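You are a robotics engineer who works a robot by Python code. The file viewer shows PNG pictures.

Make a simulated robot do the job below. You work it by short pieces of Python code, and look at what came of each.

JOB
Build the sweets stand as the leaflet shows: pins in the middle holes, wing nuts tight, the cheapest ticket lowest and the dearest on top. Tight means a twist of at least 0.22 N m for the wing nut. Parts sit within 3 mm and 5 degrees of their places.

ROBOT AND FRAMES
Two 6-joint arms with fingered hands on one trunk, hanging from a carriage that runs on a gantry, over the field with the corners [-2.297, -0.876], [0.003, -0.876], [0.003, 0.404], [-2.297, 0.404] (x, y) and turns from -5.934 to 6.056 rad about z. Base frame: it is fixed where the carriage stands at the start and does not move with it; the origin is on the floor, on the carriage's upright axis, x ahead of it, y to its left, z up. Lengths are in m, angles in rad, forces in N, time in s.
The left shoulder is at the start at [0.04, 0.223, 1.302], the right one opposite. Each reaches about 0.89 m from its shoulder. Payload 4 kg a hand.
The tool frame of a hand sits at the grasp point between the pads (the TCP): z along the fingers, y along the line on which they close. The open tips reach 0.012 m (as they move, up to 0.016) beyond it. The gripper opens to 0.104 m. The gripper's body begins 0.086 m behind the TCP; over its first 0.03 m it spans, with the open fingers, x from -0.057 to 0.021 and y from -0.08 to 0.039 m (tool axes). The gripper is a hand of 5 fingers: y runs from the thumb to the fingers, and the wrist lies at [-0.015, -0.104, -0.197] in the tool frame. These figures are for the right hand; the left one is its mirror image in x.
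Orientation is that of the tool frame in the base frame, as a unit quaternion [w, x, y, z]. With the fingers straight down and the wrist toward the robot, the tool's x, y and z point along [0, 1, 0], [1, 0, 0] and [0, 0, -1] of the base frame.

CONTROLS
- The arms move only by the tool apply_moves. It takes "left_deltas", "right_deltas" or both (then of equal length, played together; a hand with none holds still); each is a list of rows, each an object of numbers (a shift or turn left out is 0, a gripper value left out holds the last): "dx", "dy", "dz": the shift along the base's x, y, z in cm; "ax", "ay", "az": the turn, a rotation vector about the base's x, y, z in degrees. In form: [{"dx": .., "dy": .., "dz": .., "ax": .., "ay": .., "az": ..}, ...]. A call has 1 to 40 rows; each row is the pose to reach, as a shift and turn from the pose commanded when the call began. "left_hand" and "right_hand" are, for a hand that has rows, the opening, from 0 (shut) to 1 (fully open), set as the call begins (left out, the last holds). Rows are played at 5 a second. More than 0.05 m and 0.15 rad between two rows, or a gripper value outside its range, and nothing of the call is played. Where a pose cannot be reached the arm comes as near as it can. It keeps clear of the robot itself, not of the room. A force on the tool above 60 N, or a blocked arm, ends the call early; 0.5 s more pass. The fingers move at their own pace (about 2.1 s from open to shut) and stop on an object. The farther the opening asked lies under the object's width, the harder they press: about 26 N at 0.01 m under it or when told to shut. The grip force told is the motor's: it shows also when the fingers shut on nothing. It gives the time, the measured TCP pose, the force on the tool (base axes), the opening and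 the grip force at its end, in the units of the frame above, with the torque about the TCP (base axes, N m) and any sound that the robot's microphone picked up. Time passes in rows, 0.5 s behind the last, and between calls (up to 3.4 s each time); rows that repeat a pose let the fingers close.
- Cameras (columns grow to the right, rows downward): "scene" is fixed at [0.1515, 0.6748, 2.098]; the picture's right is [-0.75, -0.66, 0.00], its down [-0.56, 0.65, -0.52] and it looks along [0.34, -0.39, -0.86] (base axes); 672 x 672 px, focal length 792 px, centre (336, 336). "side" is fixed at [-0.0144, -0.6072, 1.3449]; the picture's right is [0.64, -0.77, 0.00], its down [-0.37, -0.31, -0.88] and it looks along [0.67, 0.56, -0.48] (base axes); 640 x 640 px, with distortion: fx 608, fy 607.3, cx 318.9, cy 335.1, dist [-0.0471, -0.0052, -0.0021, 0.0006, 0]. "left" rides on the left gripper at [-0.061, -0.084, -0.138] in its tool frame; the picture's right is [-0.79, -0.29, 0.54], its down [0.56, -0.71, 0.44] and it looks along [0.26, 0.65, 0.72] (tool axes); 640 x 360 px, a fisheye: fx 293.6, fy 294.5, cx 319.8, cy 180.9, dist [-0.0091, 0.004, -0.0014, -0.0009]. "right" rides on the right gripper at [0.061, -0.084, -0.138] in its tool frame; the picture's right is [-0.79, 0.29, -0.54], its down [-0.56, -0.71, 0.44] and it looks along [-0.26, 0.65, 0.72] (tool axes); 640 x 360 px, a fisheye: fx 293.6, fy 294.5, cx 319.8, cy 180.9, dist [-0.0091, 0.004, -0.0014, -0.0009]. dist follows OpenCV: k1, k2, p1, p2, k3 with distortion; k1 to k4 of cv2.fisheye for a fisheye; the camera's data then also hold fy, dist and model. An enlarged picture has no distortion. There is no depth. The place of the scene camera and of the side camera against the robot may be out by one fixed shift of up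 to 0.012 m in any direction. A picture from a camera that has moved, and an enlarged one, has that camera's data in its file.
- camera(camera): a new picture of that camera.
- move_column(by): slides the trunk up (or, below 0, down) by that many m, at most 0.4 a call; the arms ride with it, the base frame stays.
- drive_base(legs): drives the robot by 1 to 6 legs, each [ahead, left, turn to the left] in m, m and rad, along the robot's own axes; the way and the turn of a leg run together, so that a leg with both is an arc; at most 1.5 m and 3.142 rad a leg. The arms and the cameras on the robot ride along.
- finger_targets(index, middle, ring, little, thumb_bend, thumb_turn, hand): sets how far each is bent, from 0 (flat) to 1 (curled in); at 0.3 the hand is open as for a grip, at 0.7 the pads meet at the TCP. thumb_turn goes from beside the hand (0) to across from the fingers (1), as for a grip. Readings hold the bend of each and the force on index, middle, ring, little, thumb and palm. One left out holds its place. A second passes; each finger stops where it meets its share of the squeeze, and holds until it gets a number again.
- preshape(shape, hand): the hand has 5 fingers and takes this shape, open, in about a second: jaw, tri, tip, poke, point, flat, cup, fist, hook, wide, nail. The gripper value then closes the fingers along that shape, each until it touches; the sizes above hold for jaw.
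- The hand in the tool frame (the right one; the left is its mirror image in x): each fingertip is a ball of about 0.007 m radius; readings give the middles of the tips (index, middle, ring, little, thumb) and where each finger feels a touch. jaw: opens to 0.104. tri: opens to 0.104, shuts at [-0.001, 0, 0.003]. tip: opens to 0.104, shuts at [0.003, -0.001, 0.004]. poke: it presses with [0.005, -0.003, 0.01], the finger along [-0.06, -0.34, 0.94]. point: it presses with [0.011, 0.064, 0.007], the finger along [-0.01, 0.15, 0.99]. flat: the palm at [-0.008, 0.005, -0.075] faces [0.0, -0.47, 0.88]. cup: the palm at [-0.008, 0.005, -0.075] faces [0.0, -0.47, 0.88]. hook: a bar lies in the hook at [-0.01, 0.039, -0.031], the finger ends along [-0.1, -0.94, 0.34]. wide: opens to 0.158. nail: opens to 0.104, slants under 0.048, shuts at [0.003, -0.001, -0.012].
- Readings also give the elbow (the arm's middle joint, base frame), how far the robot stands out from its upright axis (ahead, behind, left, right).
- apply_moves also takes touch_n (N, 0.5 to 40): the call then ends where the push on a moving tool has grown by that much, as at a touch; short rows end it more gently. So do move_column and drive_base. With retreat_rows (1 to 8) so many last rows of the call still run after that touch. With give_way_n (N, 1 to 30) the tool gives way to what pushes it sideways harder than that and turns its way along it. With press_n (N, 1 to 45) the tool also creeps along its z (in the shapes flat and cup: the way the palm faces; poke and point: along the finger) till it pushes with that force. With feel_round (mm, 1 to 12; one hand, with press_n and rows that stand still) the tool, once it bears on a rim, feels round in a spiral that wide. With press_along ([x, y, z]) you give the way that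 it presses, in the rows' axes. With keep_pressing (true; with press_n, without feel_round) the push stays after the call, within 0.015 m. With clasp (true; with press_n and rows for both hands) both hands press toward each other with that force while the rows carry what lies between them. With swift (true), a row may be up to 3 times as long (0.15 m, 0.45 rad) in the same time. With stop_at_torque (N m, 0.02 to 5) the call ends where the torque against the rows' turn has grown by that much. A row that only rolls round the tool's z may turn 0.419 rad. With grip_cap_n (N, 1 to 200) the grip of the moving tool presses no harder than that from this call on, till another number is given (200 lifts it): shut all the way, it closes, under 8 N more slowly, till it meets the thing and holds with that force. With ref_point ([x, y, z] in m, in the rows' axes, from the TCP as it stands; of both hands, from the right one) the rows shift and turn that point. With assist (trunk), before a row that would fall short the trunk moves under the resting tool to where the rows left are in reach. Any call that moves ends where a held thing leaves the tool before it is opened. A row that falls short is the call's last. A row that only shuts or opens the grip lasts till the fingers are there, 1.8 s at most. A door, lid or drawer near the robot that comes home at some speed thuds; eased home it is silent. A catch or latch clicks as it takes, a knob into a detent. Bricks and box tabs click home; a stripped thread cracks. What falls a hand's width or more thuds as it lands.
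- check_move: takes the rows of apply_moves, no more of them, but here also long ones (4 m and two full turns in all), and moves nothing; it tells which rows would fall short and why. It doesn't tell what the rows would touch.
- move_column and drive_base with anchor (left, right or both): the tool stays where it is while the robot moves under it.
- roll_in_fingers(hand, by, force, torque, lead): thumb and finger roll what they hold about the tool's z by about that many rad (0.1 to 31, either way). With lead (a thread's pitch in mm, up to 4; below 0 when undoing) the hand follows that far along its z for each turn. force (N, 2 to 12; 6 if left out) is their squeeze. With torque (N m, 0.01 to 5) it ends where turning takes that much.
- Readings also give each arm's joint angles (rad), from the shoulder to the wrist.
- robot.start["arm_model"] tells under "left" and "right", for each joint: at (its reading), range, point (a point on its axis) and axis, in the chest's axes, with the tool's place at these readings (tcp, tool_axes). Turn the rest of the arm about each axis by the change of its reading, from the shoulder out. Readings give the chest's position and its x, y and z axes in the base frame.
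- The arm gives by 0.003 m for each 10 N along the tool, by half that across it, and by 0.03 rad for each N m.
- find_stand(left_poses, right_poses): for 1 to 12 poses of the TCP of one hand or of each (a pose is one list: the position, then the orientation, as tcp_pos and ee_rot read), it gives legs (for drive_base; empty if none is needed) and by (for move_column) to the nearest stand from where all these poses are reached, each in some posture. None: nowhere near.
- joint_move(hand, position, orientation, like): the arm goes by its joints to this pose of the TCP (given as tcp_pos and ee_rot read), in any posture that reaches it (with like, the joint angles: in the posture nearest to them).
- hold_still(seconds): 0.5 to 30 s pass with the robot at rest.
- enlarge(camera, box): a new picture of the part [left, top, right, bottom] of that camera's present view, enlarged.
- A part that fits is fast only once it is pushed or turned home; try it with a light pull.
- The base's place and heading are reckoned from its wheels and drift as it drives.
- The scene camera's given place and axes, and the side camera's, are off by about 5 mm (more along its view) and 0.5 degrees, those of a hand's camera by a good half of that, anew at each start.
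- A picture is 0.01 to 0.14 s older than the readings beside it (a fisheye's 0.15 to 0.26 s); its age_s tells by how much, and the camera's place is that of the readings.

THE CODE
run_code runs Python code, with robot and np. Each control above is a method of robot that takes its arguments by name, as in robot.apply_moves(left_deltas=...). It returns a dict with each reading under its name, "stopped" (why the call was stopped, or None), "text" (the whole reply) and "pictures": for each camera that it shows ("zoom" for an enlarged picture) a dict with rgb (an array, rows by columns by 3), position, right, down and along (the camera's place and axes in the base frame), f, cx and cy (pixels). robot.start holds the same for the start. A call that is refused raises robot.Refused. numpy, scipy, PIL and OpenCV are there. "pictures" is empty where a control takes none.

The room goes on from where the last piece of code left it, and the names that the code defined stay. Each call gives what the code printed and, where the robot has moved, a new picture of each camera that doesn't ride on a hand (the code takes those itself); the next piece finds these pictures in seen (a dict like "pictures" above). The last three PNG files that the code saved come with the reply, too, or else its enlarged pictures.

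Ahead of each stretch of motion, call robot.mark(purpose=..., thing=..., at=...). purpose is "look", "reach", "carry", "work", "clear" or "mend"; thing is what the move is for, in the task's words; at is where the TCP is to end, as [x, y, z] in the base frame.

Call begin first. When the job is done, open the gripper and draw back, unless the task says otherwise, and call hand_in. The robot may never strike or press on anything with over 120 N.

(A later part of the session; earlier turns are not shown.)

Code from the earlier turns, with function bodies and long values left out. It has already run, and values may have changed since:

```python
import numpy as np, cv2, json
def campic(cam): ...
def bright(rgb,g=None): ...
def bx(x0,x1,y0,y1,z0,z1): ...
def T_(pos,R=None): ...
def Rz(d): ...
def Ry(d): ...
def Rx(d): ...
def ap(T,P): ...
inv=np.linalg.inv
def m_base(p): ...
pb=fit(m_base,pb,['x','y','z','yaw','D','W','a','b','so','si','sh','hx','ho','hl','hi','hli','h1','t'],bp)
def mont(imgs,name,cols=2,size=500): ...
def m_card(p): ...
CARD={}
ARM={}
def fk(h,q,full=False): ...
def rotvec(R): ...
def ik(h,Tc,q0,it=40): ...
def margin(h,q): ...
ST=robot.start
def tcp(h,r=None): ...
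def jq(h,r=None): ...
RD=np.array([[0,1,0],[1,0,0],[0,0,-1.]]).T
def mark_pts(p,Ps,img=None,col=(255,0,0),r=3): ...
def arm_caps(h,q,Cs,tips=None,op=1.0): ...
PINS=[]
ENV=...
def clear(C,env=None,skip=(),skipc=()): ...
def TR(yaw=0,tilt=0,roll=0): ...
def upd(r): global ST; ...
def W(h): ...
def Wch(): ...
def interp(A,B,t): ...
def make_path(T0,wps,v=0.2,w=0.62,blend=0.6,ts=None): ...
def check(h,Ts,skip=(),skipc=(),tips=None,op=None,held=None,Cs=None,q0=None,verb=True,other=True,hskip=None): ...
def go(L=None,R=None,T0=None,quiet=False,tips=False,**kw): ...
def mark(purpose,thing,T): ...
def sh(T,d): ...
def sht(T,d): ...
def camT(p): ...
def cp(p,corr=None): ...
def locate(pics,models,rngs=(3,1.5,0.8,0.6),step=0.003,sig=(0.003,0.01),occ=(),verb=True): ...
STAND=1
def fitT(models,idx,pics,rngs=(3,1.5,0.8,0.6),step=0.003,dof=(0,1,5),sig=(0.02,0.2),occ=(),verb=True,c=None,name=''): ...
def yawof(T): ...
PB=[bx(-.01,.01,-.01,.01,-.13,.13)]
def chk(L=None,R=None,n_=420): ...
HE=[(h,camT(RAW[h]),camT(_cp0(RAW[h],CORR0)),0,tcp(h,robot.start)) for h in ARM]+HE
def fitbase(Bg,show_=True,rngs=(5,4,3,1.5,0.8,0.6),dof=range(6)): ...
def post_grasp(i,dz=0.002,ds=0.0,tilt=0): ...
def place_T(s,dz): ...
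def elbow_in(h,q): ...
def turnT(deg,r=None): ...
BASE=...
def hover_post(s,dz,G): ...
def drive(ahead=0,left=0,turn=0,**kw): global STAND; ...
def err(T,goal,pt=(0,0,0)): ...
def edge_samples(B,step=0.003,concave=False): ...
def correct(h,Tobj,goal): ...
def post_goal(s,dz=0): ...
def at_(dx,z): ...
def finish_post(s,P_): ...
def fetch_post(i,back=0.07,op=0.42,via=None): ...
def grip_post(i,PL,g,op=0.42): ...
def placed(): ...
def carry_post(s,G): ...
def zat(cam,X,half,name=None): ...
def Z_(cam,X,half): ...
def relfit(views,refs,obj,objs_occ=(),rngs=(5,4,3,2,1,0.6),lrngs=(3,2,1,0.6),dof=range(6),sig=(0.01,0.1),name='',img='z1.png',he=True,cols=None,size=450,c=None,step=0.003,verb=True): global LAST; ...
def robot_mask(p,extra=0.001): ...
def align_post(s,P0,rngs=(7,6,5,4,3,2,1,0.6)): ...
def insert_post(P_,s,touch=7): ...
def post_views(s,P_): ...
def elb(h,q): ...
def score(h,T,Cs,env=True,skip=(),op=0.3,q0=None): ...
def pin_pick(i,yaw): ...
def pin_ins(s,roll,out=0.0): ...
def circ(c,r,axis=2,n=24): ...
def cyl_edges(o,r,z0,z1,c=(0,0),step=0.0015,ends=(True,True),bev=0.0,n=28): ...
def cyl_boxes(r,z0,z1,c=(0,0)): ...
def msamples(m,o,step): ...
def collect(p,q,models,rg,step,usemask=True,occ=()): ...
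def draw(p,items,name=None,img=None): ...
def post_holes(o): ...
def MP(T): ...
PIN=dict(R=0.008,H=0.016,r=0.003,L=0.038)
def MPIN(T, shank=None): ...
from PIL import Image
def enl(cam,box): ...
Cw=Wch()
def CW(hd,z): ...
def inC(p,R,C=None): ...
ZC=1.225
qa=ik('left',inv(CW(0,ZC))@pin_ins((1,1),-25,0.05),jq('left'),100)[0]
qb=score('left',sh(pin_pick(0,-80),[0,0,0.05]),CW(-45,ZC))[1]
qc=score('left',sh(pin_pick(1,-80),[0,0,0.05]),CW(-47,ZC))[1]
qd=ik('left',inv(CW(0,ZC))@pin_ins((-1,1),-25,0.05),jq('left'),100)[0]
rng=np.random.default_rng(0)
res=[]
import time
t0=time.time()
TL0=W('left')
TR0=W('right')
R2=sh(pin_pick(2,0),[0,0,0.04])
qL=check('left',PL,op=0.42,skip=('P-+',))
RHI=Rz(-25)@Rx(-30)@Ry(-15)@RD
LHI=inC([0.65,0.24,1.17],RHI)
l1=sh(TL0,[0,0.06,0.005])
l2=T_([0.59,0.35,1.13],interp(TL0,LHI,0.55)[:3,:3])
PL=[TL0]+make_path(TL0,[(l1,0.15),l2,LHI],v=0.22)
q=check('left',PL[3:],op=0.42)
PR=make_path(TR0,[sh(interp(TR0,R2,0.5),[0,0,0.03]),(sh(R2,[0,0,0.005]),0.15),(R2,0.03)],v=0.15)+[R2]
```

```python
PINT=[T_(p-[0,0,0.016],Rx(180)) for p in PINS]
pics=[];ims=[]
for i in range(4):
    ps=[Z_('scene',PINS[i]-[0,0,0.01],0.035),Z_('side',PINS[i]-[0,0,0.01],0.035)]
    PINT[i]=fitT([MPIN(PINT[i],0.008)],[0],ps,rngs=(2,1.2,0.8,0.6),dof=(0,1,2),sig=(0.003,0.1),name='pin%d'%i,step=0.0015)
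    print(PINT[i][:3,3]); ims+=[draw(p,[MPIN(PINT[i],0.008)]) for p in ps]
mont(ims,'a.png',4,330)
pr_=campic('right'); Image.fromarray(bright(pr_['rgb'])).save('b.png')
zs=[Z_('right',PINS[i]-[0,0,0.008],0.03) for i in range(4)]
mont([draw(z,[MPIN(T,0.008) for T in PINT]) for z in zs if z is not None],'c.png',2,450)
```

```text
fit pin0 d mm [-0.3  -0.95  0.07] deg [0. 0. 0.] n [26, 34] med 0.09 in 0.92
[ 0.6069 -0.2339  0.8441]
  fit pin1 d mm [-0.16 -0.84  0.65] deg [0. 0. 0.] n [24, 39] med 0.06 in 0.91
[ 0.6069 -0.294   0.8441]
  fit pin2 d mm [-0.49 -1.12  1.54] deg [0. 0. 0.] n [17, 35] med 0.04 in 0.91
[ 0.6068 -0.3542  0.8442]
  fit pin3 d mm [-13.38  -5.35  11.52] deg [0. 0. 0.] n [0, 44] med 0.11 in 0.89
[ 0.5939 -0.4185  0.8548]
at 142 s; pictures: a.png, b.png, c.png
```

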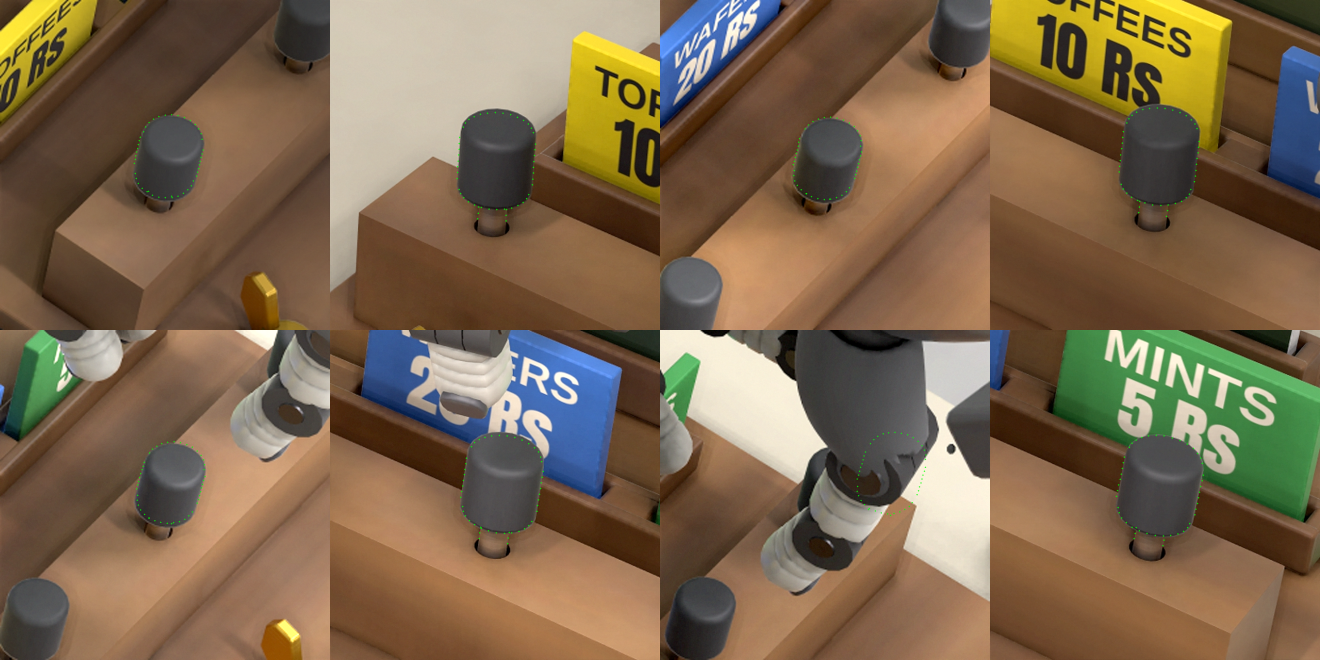

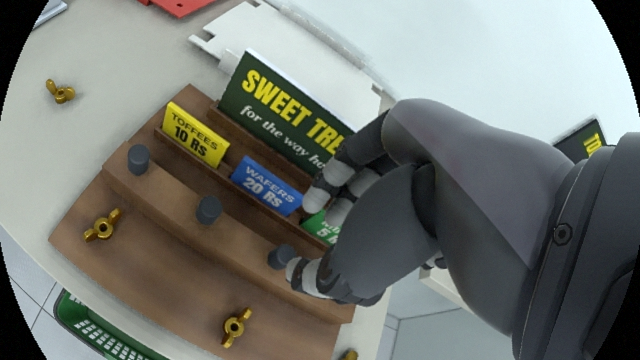

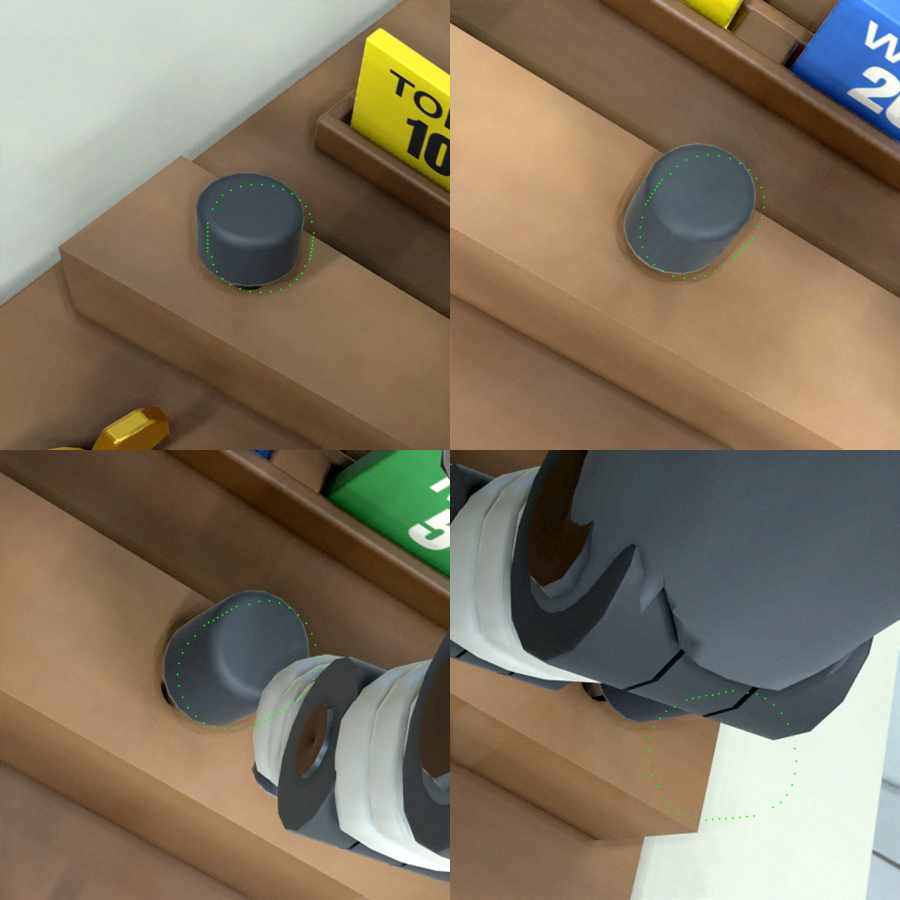

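```python
PINT[3]=T_([0.6067,-0.4144,0.8443],Rx(180))
PINS=[T[:3,3]+[0,0,0.016] for T in PINT]
print(CARD)
def local(h,refs,targets,he=True,rngs=(3,2,1,0.6),occ=(),step=0.002,img='z1.png',sig=(0.002,0.004)):
    """returns D with: pose in W-frame of this hand = D @ true pose"""
    ps=[z for z in (Z_(h,X,hf) for X,hf in targets) if z is not None]
    Tw0=camT(cp(ps[0])); Trep=camT(ps[0]); T=locate(ps,refs,rngs=rngs,sig=sig,occ=occ,step=step)
    if he: HE.append((h,Trep,T,STAND,tcp(h)))
    if img: mont([draw(z,list(refs)) for z in ps],img,min(3,len(ps)),400)
    return Tw0@inv(T)
D=local('right',[MPIN(T,0.008) for T in PINT[:3]],[(PINS[i]-[0,0,0.008],0.03) for i in range(3)],he=False)
print((ap(D,PINS[2])-PINS[2])*1000)
```

```text
{'head': {'x': np.float64(0.7144090843039984), 'y': np.float64(-0.3240930944104772), 'z': np.float64(0.8971543125718976), 'yaw': np.float64(-0.01427243033397184), 'ry': np.float64(-0.8602428380815225), 't': np.float64(0.005864975418213801), 'w': np.float64(0.15962696747565425), 'h': 0.09}, 'yellow': {'x': np.float64(0.6614582569614776), 'y': np.float64(-0.24881209956615433), 'z': np.float64(0.8511732557163788), 'yaw': np.float64(-0.06423013139176478), 'ry': np.float64(-2.9812993369485636), 't': np.float64(0.004964138048992999), 'w': np.float64(0.060071182566111166), 'h': 0.045}, 'blue': {'x': np.float64(0.6613869873071065), 'y': np.float64(-0.32386013888427545), 'z': np.float64(0.8511008112805661), 'yaw': np.float64(0.01936482256491355), 'ry': np.float64(-3.0228875546531584), 't': np.float64(0.0049928151443593815), 'w': np.float64(0.06008918649231765), 'h': 0.045}, 'green': {'x': np.float64(0.6612699825333984), 'y': np.float64(-0.39926777273282876), 'z': np.float64(0.8511684378589159), 'yaw': np.float64(-0.018201541442777164), 'ry': np.float64(-3.5299031828048815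), 't': np.float64(0.004794437962416896), 'w': np.float64(0.059995131554907974), 'h': 0.045}}
  locate right d mm [-15.35  -1.76  -8.25] deg [-0.16 -4.92  0.05] n 112 med 0.12
[0.6704 2.1704 0.234 ]
at 142 s; pictures: z1.png
```

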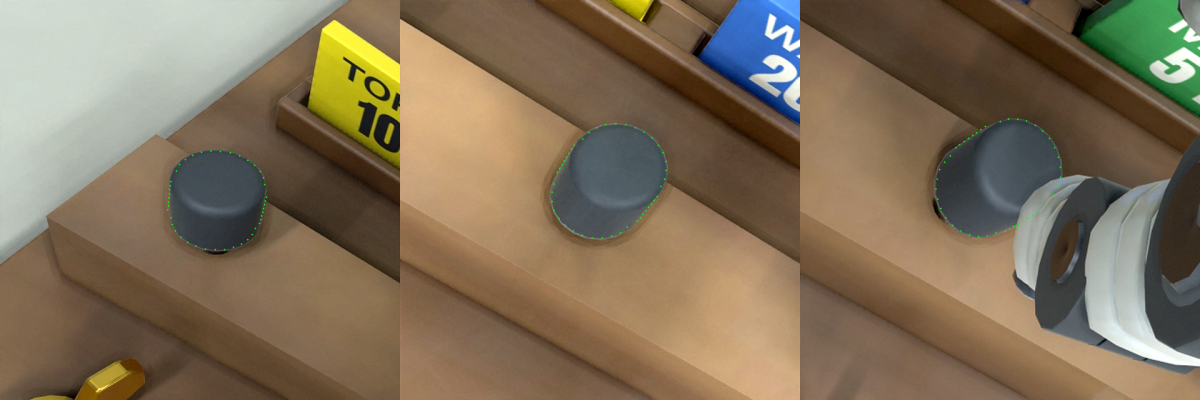

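```python
def cardrefs(names=('head','yellow','blue','green')):
    out=[]
    for n in names:
        b,T=m_card(CARD[n]); lim=-0.055 if n=='head' else -0.02
        out.append((b,T,(lambda P,lim=lim:P[:,2]>lim)))
    return out
def cpos(n): return np.array([CARD[n][k] for k in 'xyz'])
tg=[(cpos('yellow')-[0,0,0.01],0.045),(cpos('blue')-[0,0,0.01],0.045),(cpos('head')+[0,0.04,-0.02],0.06),(PINS[0]-[0,0,0.008],0.03),(PINS[1]-[0,0,0.008],0.03),(PINS[2]-[0,0,0.008],0.03)]
D=local('right',cardrefs()+[MPIN(T,0.008) for T in PINT[:3]],tg,he=True)
print((ap(D,PINS[2])-PINS[2])*1000,np.degrees(rotvec(D[:3,:3])))
```

```text
locate right d mm [-0.93 -3.17 -1.54] deg [ 0.22 -0.32  0.28] n 567 med 0.05
[-0.3335  2.1136  1.3056] [-0.2169  0.3212 -0.2783]
at 142 s; pictures: z1.png
```

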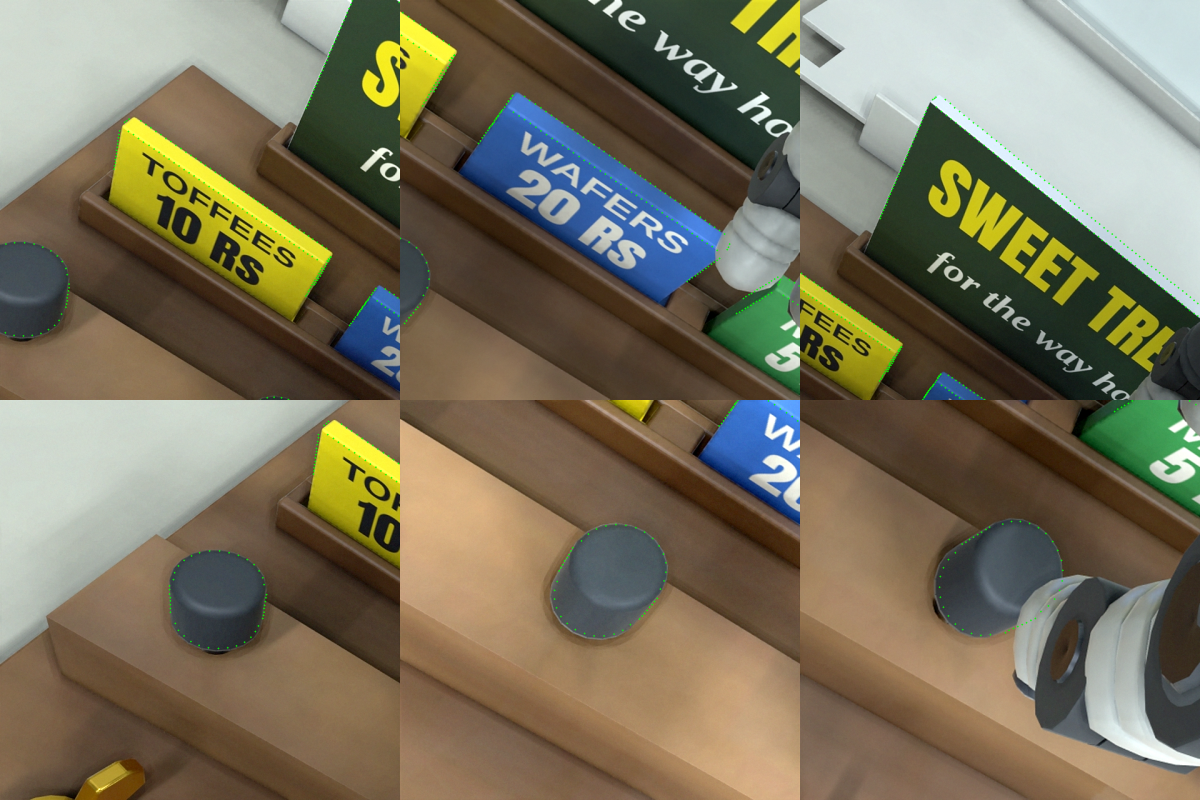

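```python
def pin_grip(h,i,yaw,D):
    sx=1 if h=='right' else -1
    T=T_(ap(D,PINS[i]-[0,0,0.004]),D[:3,:3]@TR(yaw)); return sht(T,[0.001*sx,-0.0005,0])
G2=pin_grip('right',2,0,D); T0=W('right')
P=make_path(T0,[(sh(G2,[0,0,0.02]),0.06),(G2,0.04)],blend=0.4)+[G2]
mark('reach','pin',G2); r=go(R=P,touch_n=6)
err(W('right'),G2)
if not r['stopped']:
    r=go(R=[G2]*3,T0={'right':G2},right_hand=0.0,grip_cap_n=200,tips=True)
mont([bright(Z_(c,PINS[2]-[0,0,0.005],0.04)['rgb']) for c in('side','right','scene')],'a.png',3,450)
```

```text
t 144.0 stopped: None
  right [ 0.6035 -0.3509  0.8566] F [-0.8, 1.1, -0.4] M [0.03, 0.02, -0.04] w 0.0324 grip 0.1 tri ff [0.0, 0.0, 0.1, 0.1, 0.0, 0.1]
   right joints allow a turn about the tool's z of: [1.396, -0.524]
  off at point (mm, goal axes) [ 0.2  -2.44  0.95] rot deg [-0.19  0.13 -0.06]
t 145.9 stopped: None
  right [ 0.6036 -0.3504  0.8568] F [-0.1, 0.1, 0.3] M [0.01, -0.02, 0.0] w 0.0073 grip 18.9 tri ff [10.8, 15.1, 0.0, 0.1, 19.8, 0.1]
   tips [[0.0059, 0.0061, 0.003], [-0.0098, 0.0106, 0.0029], [-0.0263, -0.0074, -0.0609], [-0.0424, -0.0098, -0.0669], [-0.0014, -0.0116, 0.0021]] bend [0.71, 0.67, 0.99, 1.0, 0.66, 1.0]
   right_touch: [[0.0015, 0.004, 0.0029], [-0.0084, 0.008, 0.0025], -, -, [-0.0023, -0.007, 0.0021]] | right joints allow a turn about the tool's z of: [1.396, -0.524]
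at 146 s; pictures: scene, side, a.png
```

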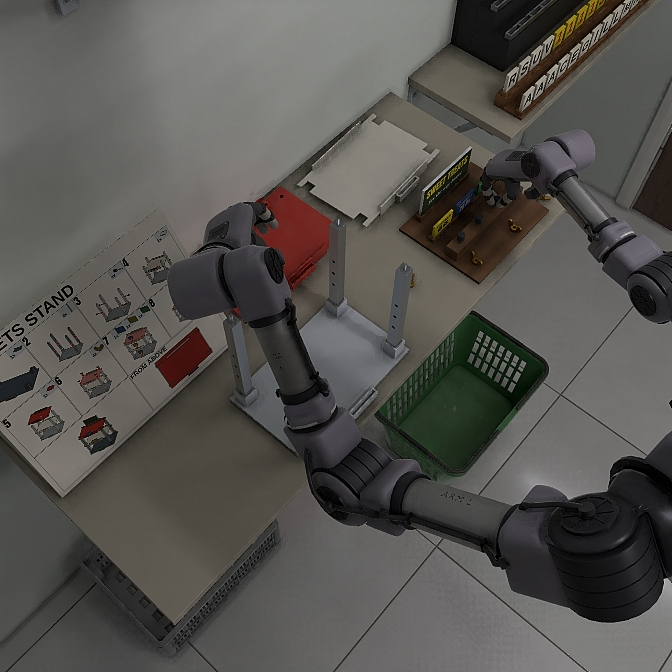

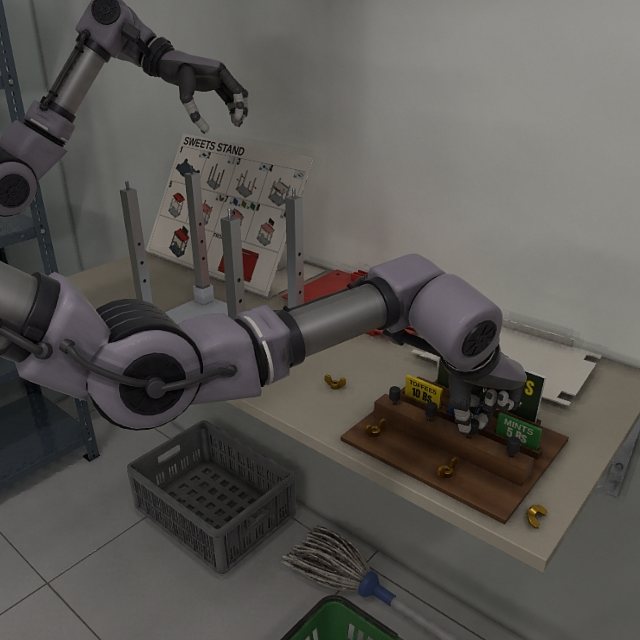

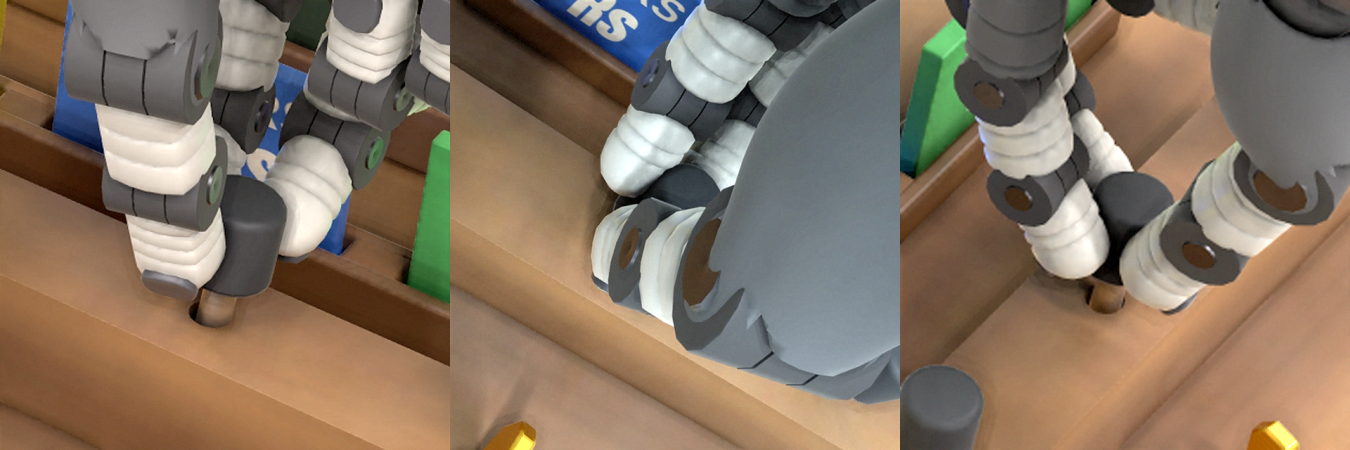

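```python
zs=[Z_(c,PINS[2]-[0,0,0.012],0.025) for c in('side','scene','right')]
Tg=T_(PINT[2][:3,3]+[-0.001,-0.003,0],Rx(8)@Rx(180))
mont([mark_pts(z,ap(inv(D)@W('right'),np.array(ST['right_fingertips'])[[0,1,4]]),img=draw(z,[MPIN(Tg,0.01)])) for z in zs],'a.png',3,600)
print(np.round(ap(inv(inv(D)@W('right')),ap(Tg,[0,0,-0.008])),4))
```

```text
[-0.0058  0.0018  0.0033]
at 146 s; pictures: a.png
```

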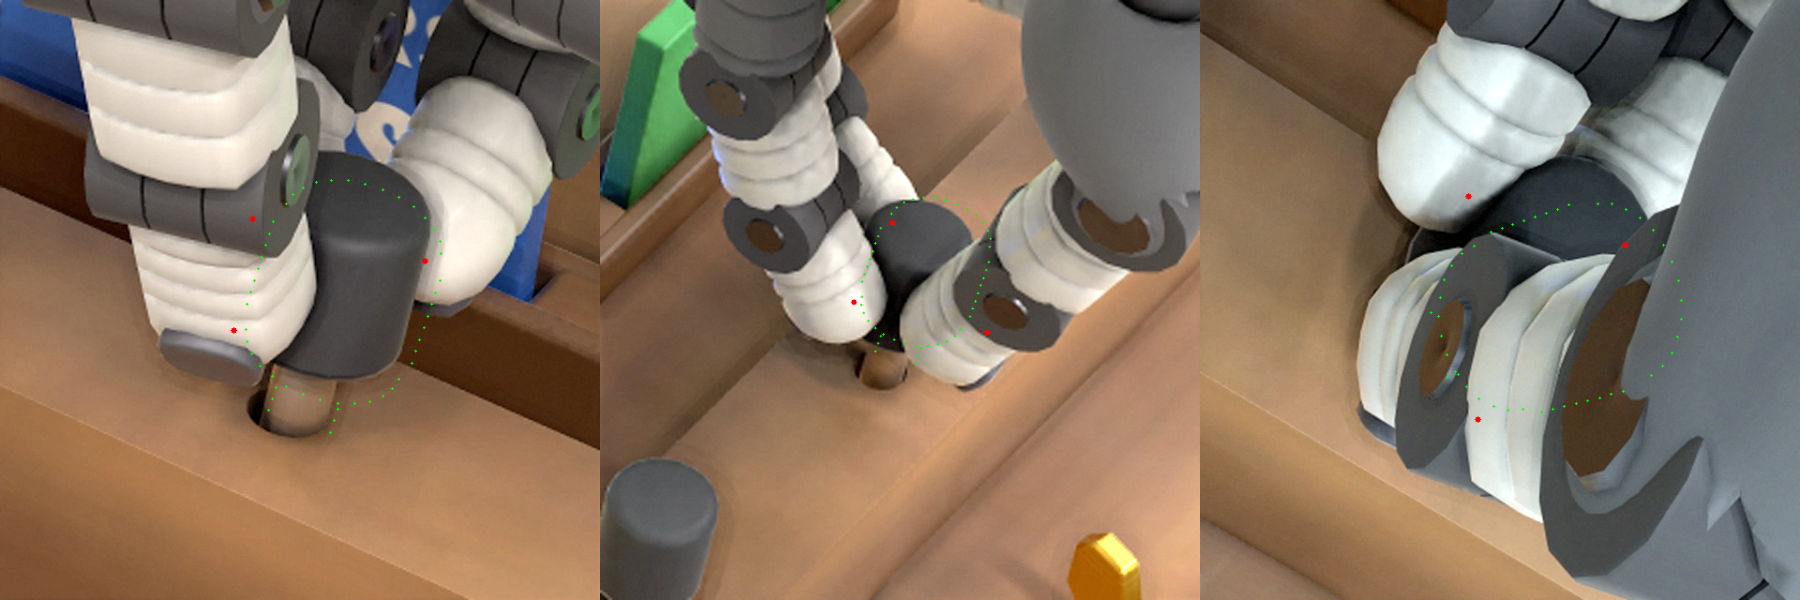

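```python
def hand_occ(h,D=np.eye(4),r=0.009):
    """rough boxes for the fingers, to hide edges"""
    T=inv(D)@W(h); out=[]; tp=np.array(ST[h+'_fingertips'])
    for k in (0,1,4):
        s=-1 if k==4 else 1; p=tp[k]
        out.append(([bx(-r,r,-0.006,0.012,-0.03,0.007)] if s>0 else [bx(-r,r,-0.012,0.006,-0.03,0.007)],T@T_(p,Rx(s*25))))
    return out
Tg=T_(PINT[2][:3,3]+[0.001,-0.002,0.0005],Rx(6)@Ry(2)@Rx(180))
Tf=fitT([MPIN(Tg,0.008)],[0],zs[:2],rngs=(2,1.5,1,0.6),dof=(0,1,2,3,4),sig=(0.002,0.05),step=0.001,occ=hand_occ('right',D))
mont([draw(z,[MPIN(Tf,0.01)]) for z in zs[:2]],'a.png',2,600)
Gp=inv(inv(D)@W('right'))@Tf; print(Tf[:3,3],Tf[:3,2],np.round(ap(Gp,[0,0,-0.008]),4),Gp[:3,2])
```

```text
fit  d mm [-0.16  0.73 -0.02] deg [-0.43 -0.47  0.  ] n [4, 3] med 0.04 in 1.00
[ 0.6076 -0.3555  0.8447] [-0.0267  0.097  -0.9949] [-0.0037  0.0039  0.0028] [ 0.0947 -0.0299  0.9951]
at 146 s; pictures: a.png
```

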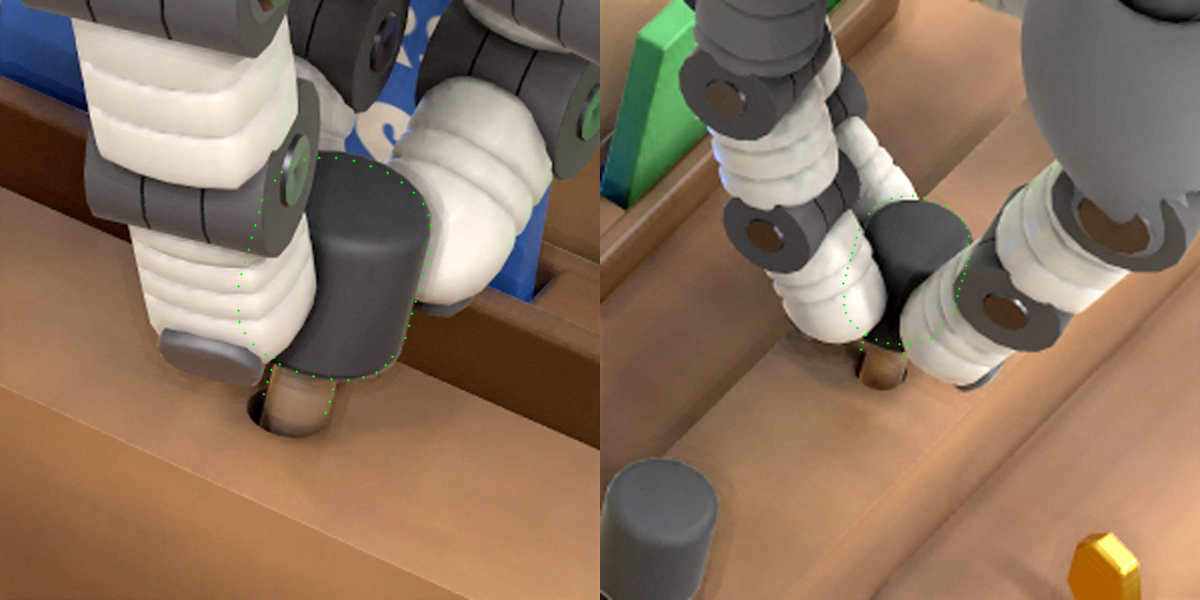

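```python
G2b=sh(G2,[0.0003,-0.0012,0.0005])
mark('mend','pin',G2b)
r=go(R=[G2,G2b,G2b],T0={'right':G2},right_hand=0.19,quiet=True)
r=go(R=[G2b]*3,T0={'right':G2b},right_hand=0.065,tips=True)
zs=[Z_(c,PINS[2]-[0,0,0.012],0.025) for c in('side','scene','right')]
Tf=fitT([MPIN(PINT[2],0.008)],[0],zs[:2],rngs=(2,1.5,1,0.6),dof=(0,1,2,3,4),sig=(0.002,0.05),step=0.001,occ=hand_occ('right',D,0.007))
mont([draw(z,[MPIN(Tf,0.01)]) for z in zs],'a.png',3,500)
Gp=inv(inv(D)@G2b)@Tf; print(Tf[:3,3],Tf[:3,2],np.round(ap(Gp,[0,0,-0.008]),4),Gp[:3,2])
```

```text
t 149.0 stopped: None
  right [ 0.6055 -0.3522  0.8574] F [0.7, 0.0, -0.2] M [-0.03, -0.02, 0.05] w 0.0102 grip 6.5 tri ff [1.8, 5.0, 0.0, 0.0, 6.3, 0.0]
   tips [[0.0059, 0.0115, 0.0033], [-0.0099, 0.0122, 0.0041], [-0.0269, -0.0058, -0.0634], [-0.0426, -0.0085, -0.0675], [-0.0006, -0.0122, 0.0019]] bend [0.68, 0.66, 1.0, 1.0, 0.66, 1.0]
   right_touch: [[0.003, 0.0061, 0.0025], [-0.0079, 0.0083, 0.0037], -, -, [-0.0008, -0.0065, 0.0022]] | right joints allow a turn about the tool's z of: [1.396, -0.349]
  fit  d mm [ 0.48 -1.07 -0.24] deg [-0.87  1.11  0.  ] n [8, 9] med 0.11 in 0.91
[ 0.6073 -0.3553  0.8439] [-0.0194 -0.0151 -0.9997] [-0.0007  0.0008  0.0047] [-0.0151 -0.0194  0.9997]
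at 149 s; pictures: scene, side, a.png
```

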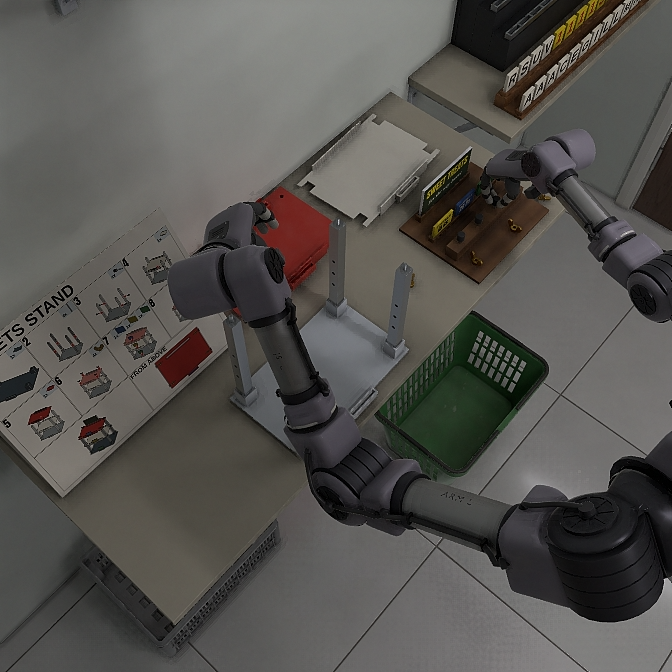

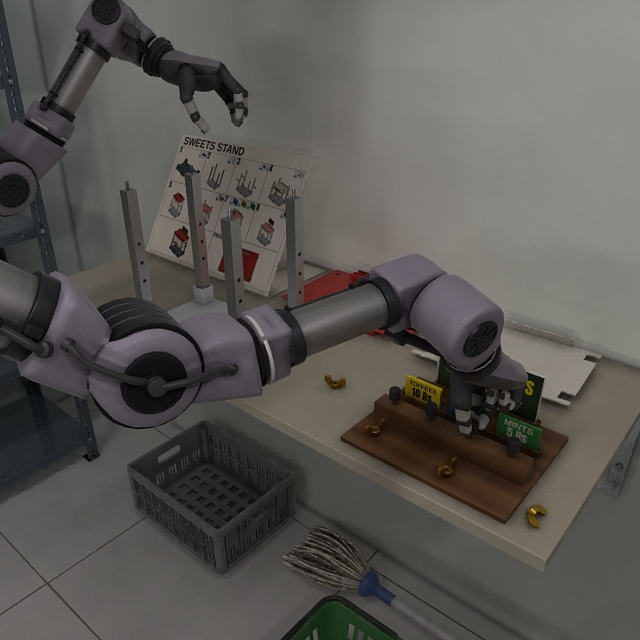

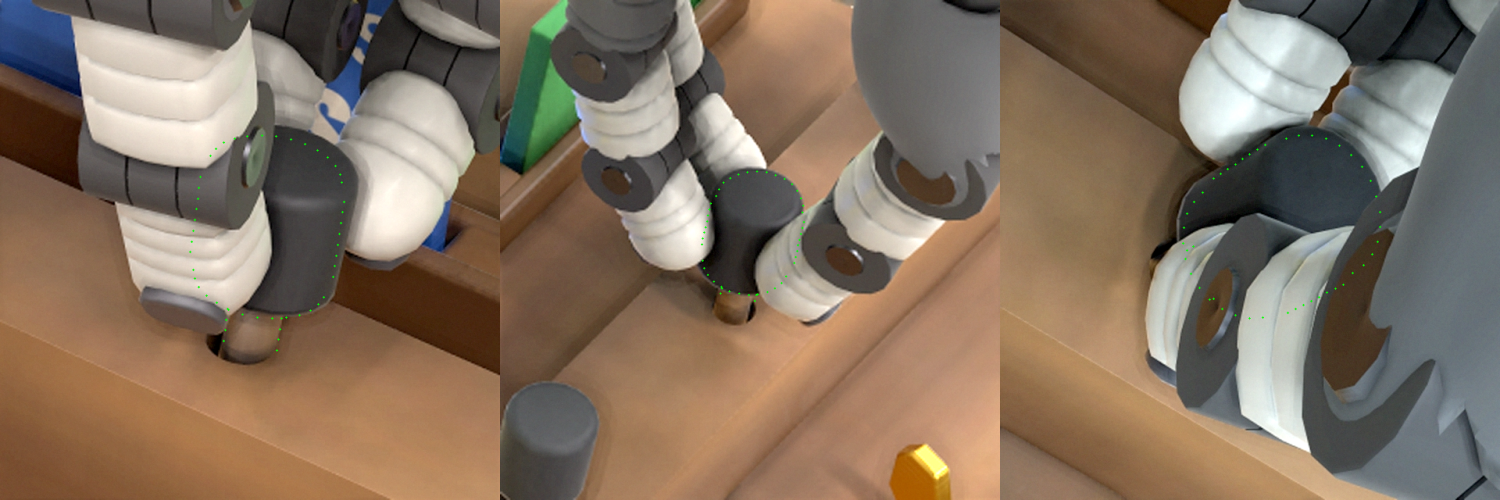

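```python
del ENV['pin2']
GP={'right':T_([-0.0022,0.0005,0.012])}
def pinboxes(): return cyl_boxes(0.003,0,PIN['L'])
def rel0(T,hd0=0):  # pose that becomes T once the carriage stands at heading hd0
    return turnT(yawof(Wch())-hd0)@T
RPRE=rel0(pin_ins((-1,-1),-25,0.075))
a=sh(G2b,[0,0,0.04]); b=T_([0.57,-0.29,0.94],interp(G2b,RPRE,0.3)[:3,:3])
P=[G2b]+make_path(G2b,[(a,0.06),b,RPRE],v=0.2)
q=check('right',P[4:],held=(pinboxes(),GP['right']))
print([clear(arm_caps('right',q,CW(hd,1.30),tips=ST['right_fingertips']))  for hd in(0,-14,-30,-45)])
if q is not None and chk(R=P):
    mark('carry','pin',RPRE); r=go(R=P+[RPRE],T0={'right':G2b},right_hand=0.035,tips=True)
```

```text
right 17 rows; margin 0.52 maxdq 0.10 clear (0.0433, 'pin1', 't0', 0) self (0.336, 'upper', 'upper', 0) held (0.0105, 'rack', 0) q [ 0.22  0.35  1.55  1.51 -1.08  0.74]
[(0.0722, 'pin0', 'palm'), (0.0794, 'table', 'f3'), (0.1416, 'table', 'f1'), (0.2514, 'table', 'f1')]
  check_move: every row is in reach
t 153.9 stopped: None
  right [ 0.4954 -0.1941  0.9366] F [-0.1, -0.4, -0.6] M [-0.01, 0.0, -0.01] w 0.0094 grip 10.6 tri ff [3.9, 8.4, 0.0, 0.0, 9.9, 0.0]
   tips [[0.0059, 0.0099, 0.0026], [-0.0097, 0.0111, 0.0037], [-0.0267, -0.0039, -0.0654], [-0.0431, -0.0071, -0.0693], [0.0003, -0.0113, 0.0014]] bend [0.7, 0.67, 1.0, 1.0, 0.67, 1.0]
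   right_touch: [[0.003, 0.0058, 0.003], [-0.0083, 0.0075, 0.0045], -, -, [-0.0002, -0.0058, 0.0035]] | right joints allow a turn about the tool's z of: [1.396, -1.222]
at 154 s; pictures: scene, side
```

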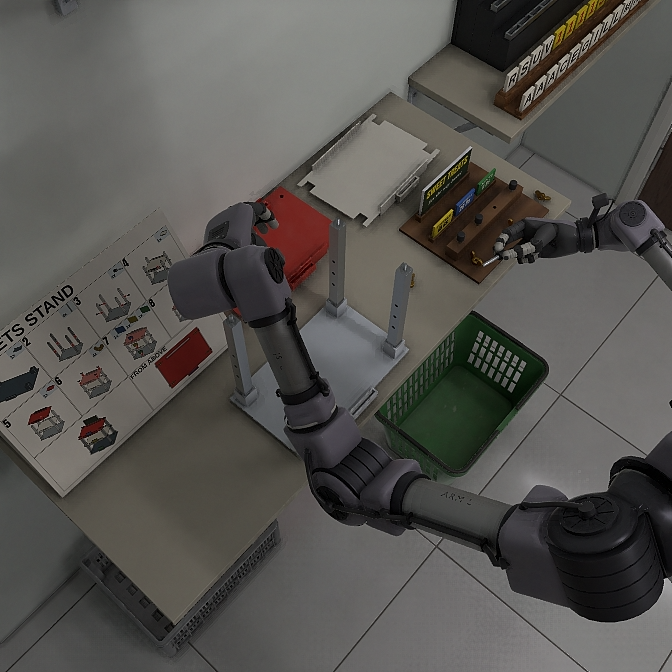

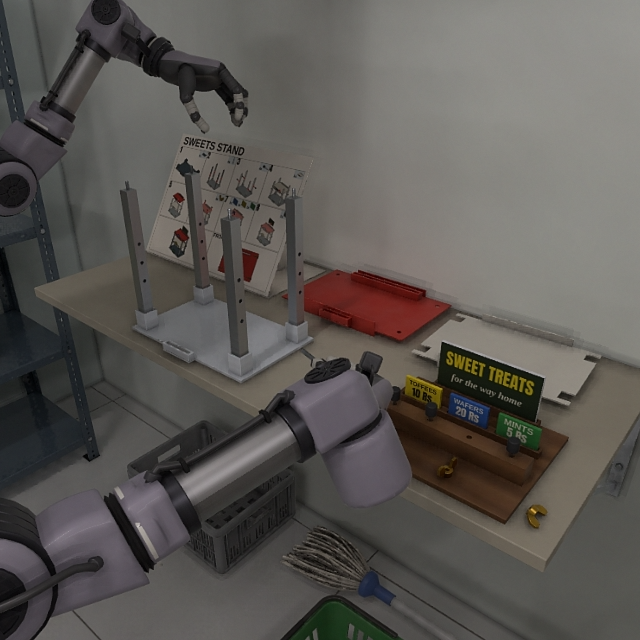

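```python
Tp=W('right')@GP['right']; X=ap(Tp,[0,0,0.012])
zs=[Z_(c,X,0.035) for c in('right','scene','side','left')]; zs=[z for z in zs if z is not None]
mont([draw(z,[MPIN(Tp)]) for z in zs],'a.png',2,600)
for k,s in (('P--',(-1,-1)),('P+-',(1,-1)),('P++',(1,1)),('P-+',(-1,1))):
    T=ENV[k][1]; ps=[Z_(c,ap(T,[0,0,dz]),0.06) for c in('scene','side') for dz in(-0.03,0.08)]
    T2=fitT([MP(T)],[0],ps,rngs=(1.5,1,0.6),dof=(0,1,3,4,5),sig=(0.001,0.01),name=k,occ=[m_base(pb)]+[(PB,ENV[o][1]) for o in ENV if o[0]=='P' and o!=k]); err(T2,post_goal(s)); 
    if k!='P-+': ENV[k]=(ENV[k][0],T2)
```

```text
fit P-- d mm [-0.13 -0.79  0.  ] deg [ 0.19 -0.17  1.22] n [169, 159, 169, 138] med 0.02 in 0.97
  off at point (mm, goal axes) [-0.14 -0.79  0.  ] rot deg [ 0.19 -0.18  1.22]
  fit P+- d mm [-0.03 -0.89  0.  ] deg [ 0.18 -0.15  0.02] n [152, 142, 163, 134] med 0.03 in 0.98
  off at point (mm, goal axes) [-0.04 -0.89  0.  ] rot deg [ 0.17 -0.15  0.02]
  fit P++ d mm [-0.09 -0.46  0.  ] deg [ 0.16 -0.11  0.73] n [205, 160, 163, 141] med 0.02 in 0.97
  off at point (mm, goal axes) [-0.1  -0.46  0.  ] rot deg [ 0.16 -0.12  0.73]
  fit P-+ d mm [-0.26 -0.57  0.  ] deg [ 0.03  0.03 -0.22] n [0, 0, 166, 151] med 0.02 in 1.00
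  off at point (mm, goal axes) [-0.27 -0.57  0.  ] rot deg [ 0.03  0.03 -0.22]
at 154 s; pictures: a.png
```

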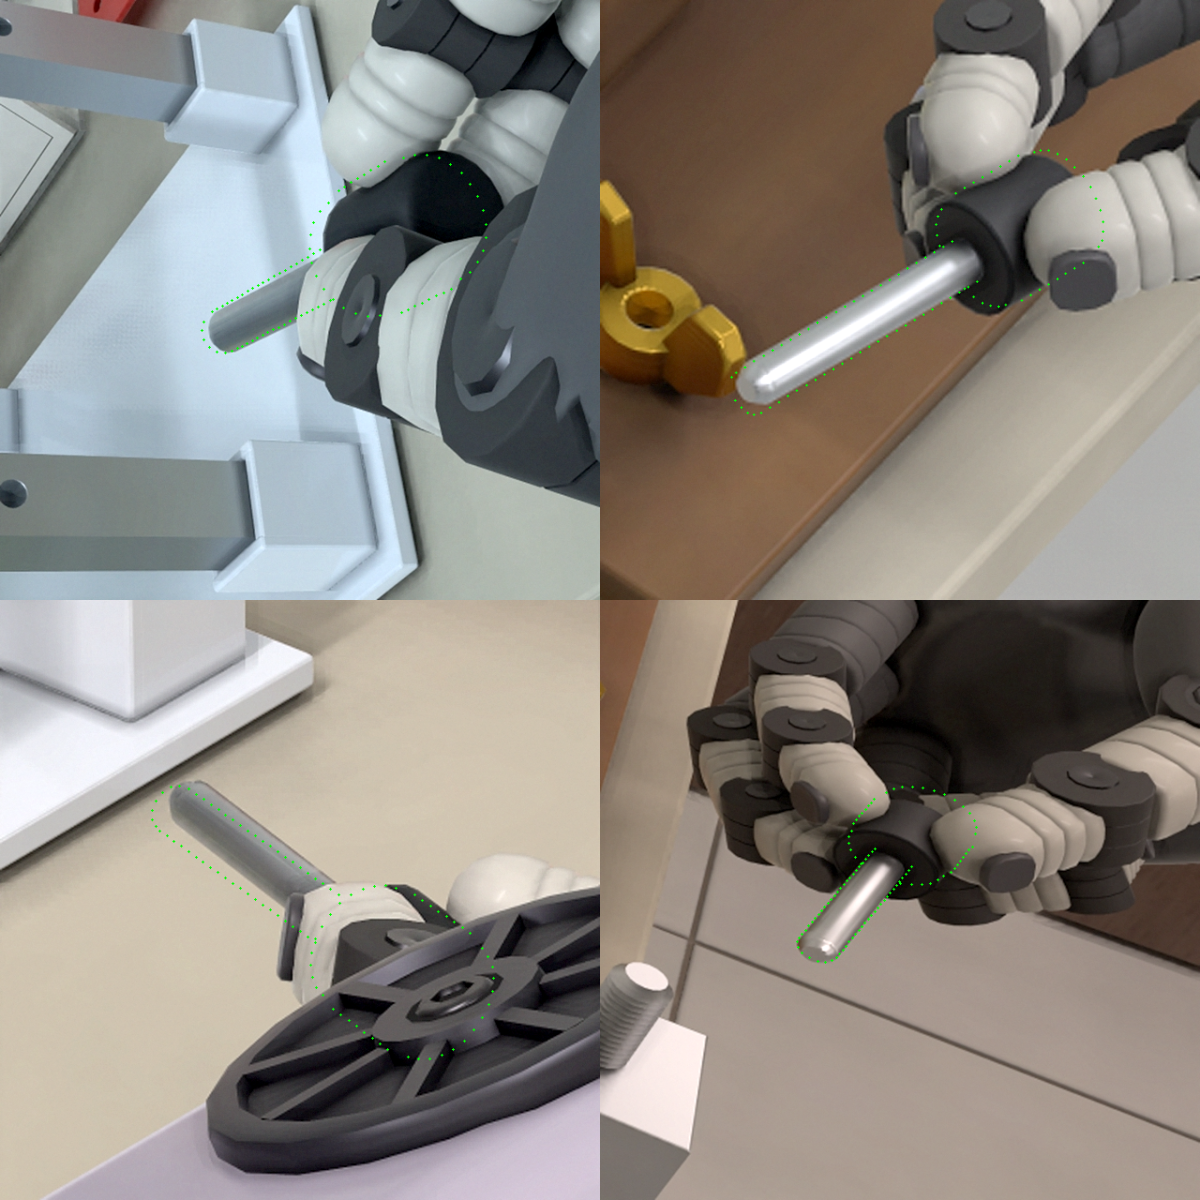

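```python
def MPIN(T,shank=None):
    L=PIN['L']; Lv=L if shank is None else shank
    def ex(o):
        a=cyl_edges(o,PIN['R'],-PIN['H'],0,bev=0.0012); b=cyl_edges(o,PIN['r'],0,Lv,ends=(False,shank is None),bev=0.002 if shank is None else 0.0005,n=14,step=0.001)
        return np.vstack([a[0],b[0]]),np.vstack([a[1],b[1]])
    return (cyl_boxes(PIN['R']-0.0005,-PIN['H']+0.0005,-0.0005)+cyl_boxes(PIN['r']-0.0003,0,L-0.002),T,None,ex,False)
for L in (0.036,0.038,0.040):
    PIN['L']=L
    Tf=fitT([MPIN(Tp)],[0],zs[1:3],rngs=(2,1.5,1,0.6),dof=range(6),sig=(0.003,0.1),step=0.001,occ=hand_occ('right',r=0.007))
    G=inv(W('right'))@Tf; print(L,G[:3,3],G[:3,2])
    if L==0.038: mont([draw(z,[MPIN(Tf)]) for z in zs],'a.png',2,600); Tf38=Tf
PIN['L']=0.038
```

```text
  fit  d mm [ 0.65  1.02 -0.61] deg [ 0.07 -0.01 -0.62] n [67, 0] med 0.01 in 1.00
0.036 [-0.0026  0.0011  0.0131] [0.0056 0.0093 0.9999]
  fit  d mm [ 0.55  0.65 -0.59] deg [ 4.17 -1.58  1.42] n [69, 0] med 0.01 in 1.00
0.038 [-0.0026  0.0011  0.0128] [ 0.0593 -0.0553  0.9967]
  fit  d mm [ 0.5   0.54 -0.57] deg [8.61 0.29 3.43] n [70, 0] med 0.01 in 0.99
0.04 [-0.0026  0.0011  0.0126] [ 0.1077 -0.1129  0.9878]
at 154 s; pictures: a.png
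```

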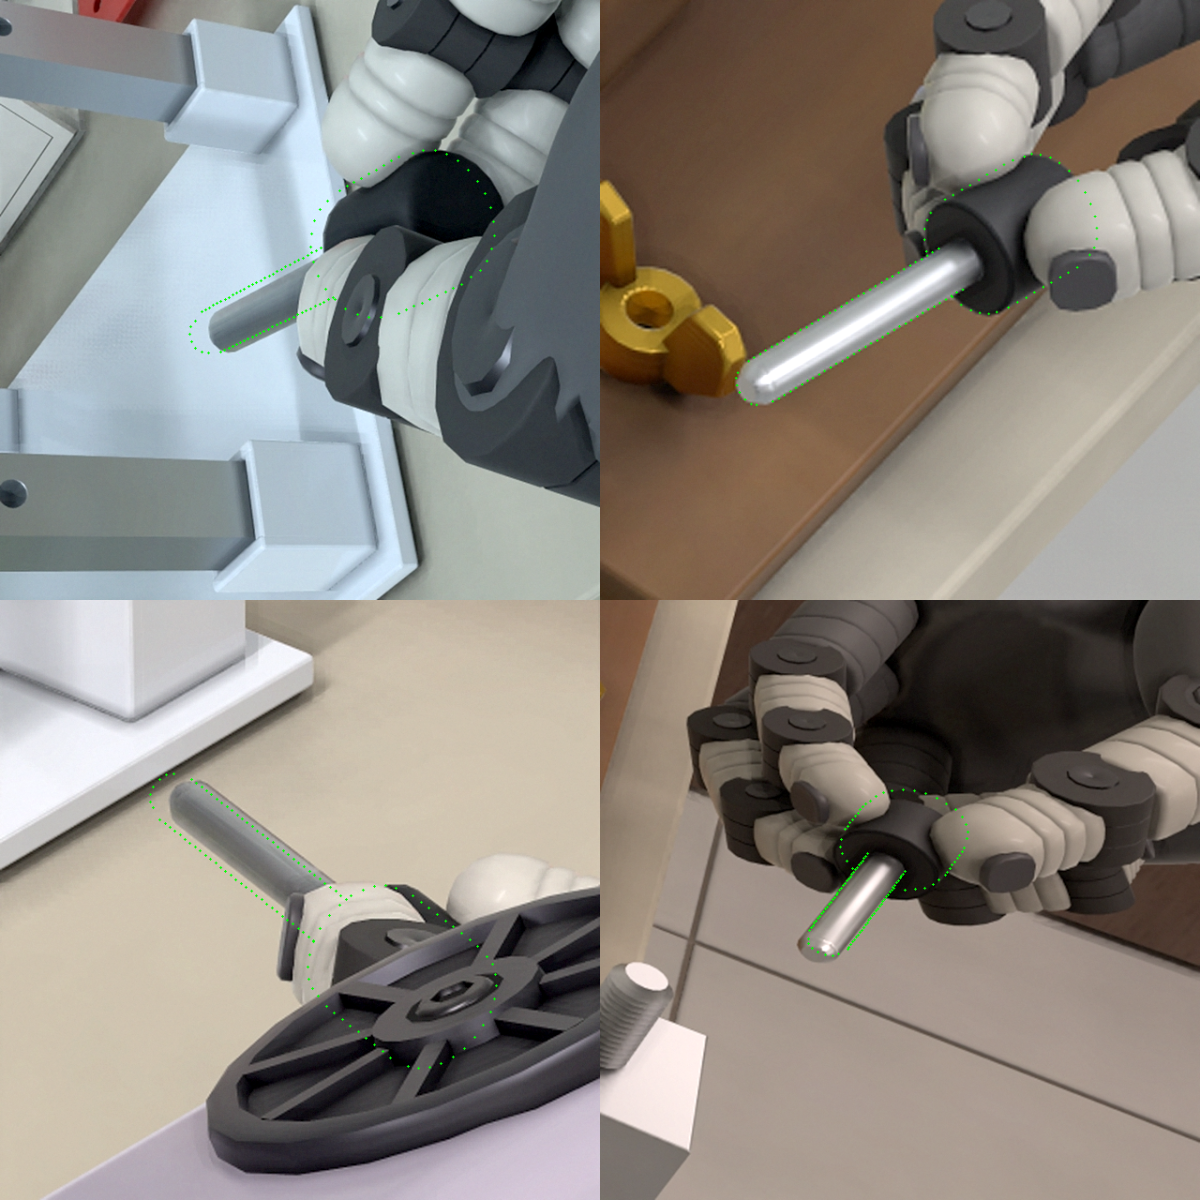

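```python
for L in (0.034,0.035,0.036,0.037):
    PIN['L']=L
    Tf=fitT([MPIN(W('right')@T_([-0.0026,0.0011,0.0131]))],[0],zs[1:3],rngs=(1.5,1,0.6),dof=range(6),sig=(0.003,0.1),step=0.001)
    G=inv(W('right'))@Tf; print(L,G[:3,3],G[:3,2])
    if L==0.036: mont([draw(z,[MPIN(Tf)]) for z in zs],'a.png',2,600); G36=G
PIN['L']=0.036
B2=fitbase(BASE,rngs=(1.5,0.8,0.6)); err(B2,BASE)
```

```text
fit  d mm [ 0.24  0.3  -0.25] deg [-4.59  0.69 -2.74] n [60, 0] med 0.02 in 1.00
0.034 [-0.0028  0.0013  0.0134] [-0.0525  0.0775  0.9956]
  fit  d mm [ 0.15  0.15 -0.17] deg [-2.28  0.48 -1.71] n [65, 0] med 0.02 in 1.00
0.035 [-0.0027  0.0013  0.0133] [-0.0241  0.0442  0.9987]
  fit  d mm [ 0.1  -0.   -0.15] deg [ 0.27 -0.05 -0.5 ] n [63, 0] med 0.01 in 1.00
0.036 [-0.0027  0.0012  0.0131] [0.008 0.006 1.   ]
  fit  d mm [ 0.05 -0.32 -0.18] deg [ 2.77 -0.32  0.72] n [67, 0] med 0.02 in 1.00
0.037 [-0.0027  0.0013  0.0128] [ 0.0385 -0.0317  0.9988]
  fit base d mm [ 0.23 -0.15 -0.26] deg [ 0.07 -0.02  0.04] n [50, 67, 0, 94, 55, 73, 109, 112, 298] med 0.11 in 0.93
[0.6264 0.1609 0.8062] 0.7605470662233008 [array([0.698 , 0.0369, 0.8061]), array([0.6947, 0.2868, 0.8064]), array([0.5547, 0.285 , 0.8064]), array([0.558 , 0.035 , 0.8061])]
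  off at point (mm, goal axes) [ 0.23 -0.15 -0.26] rot deg [ 0.07 -0.03  0.04]
at 154 s; pictures: a.png, z1.png
```

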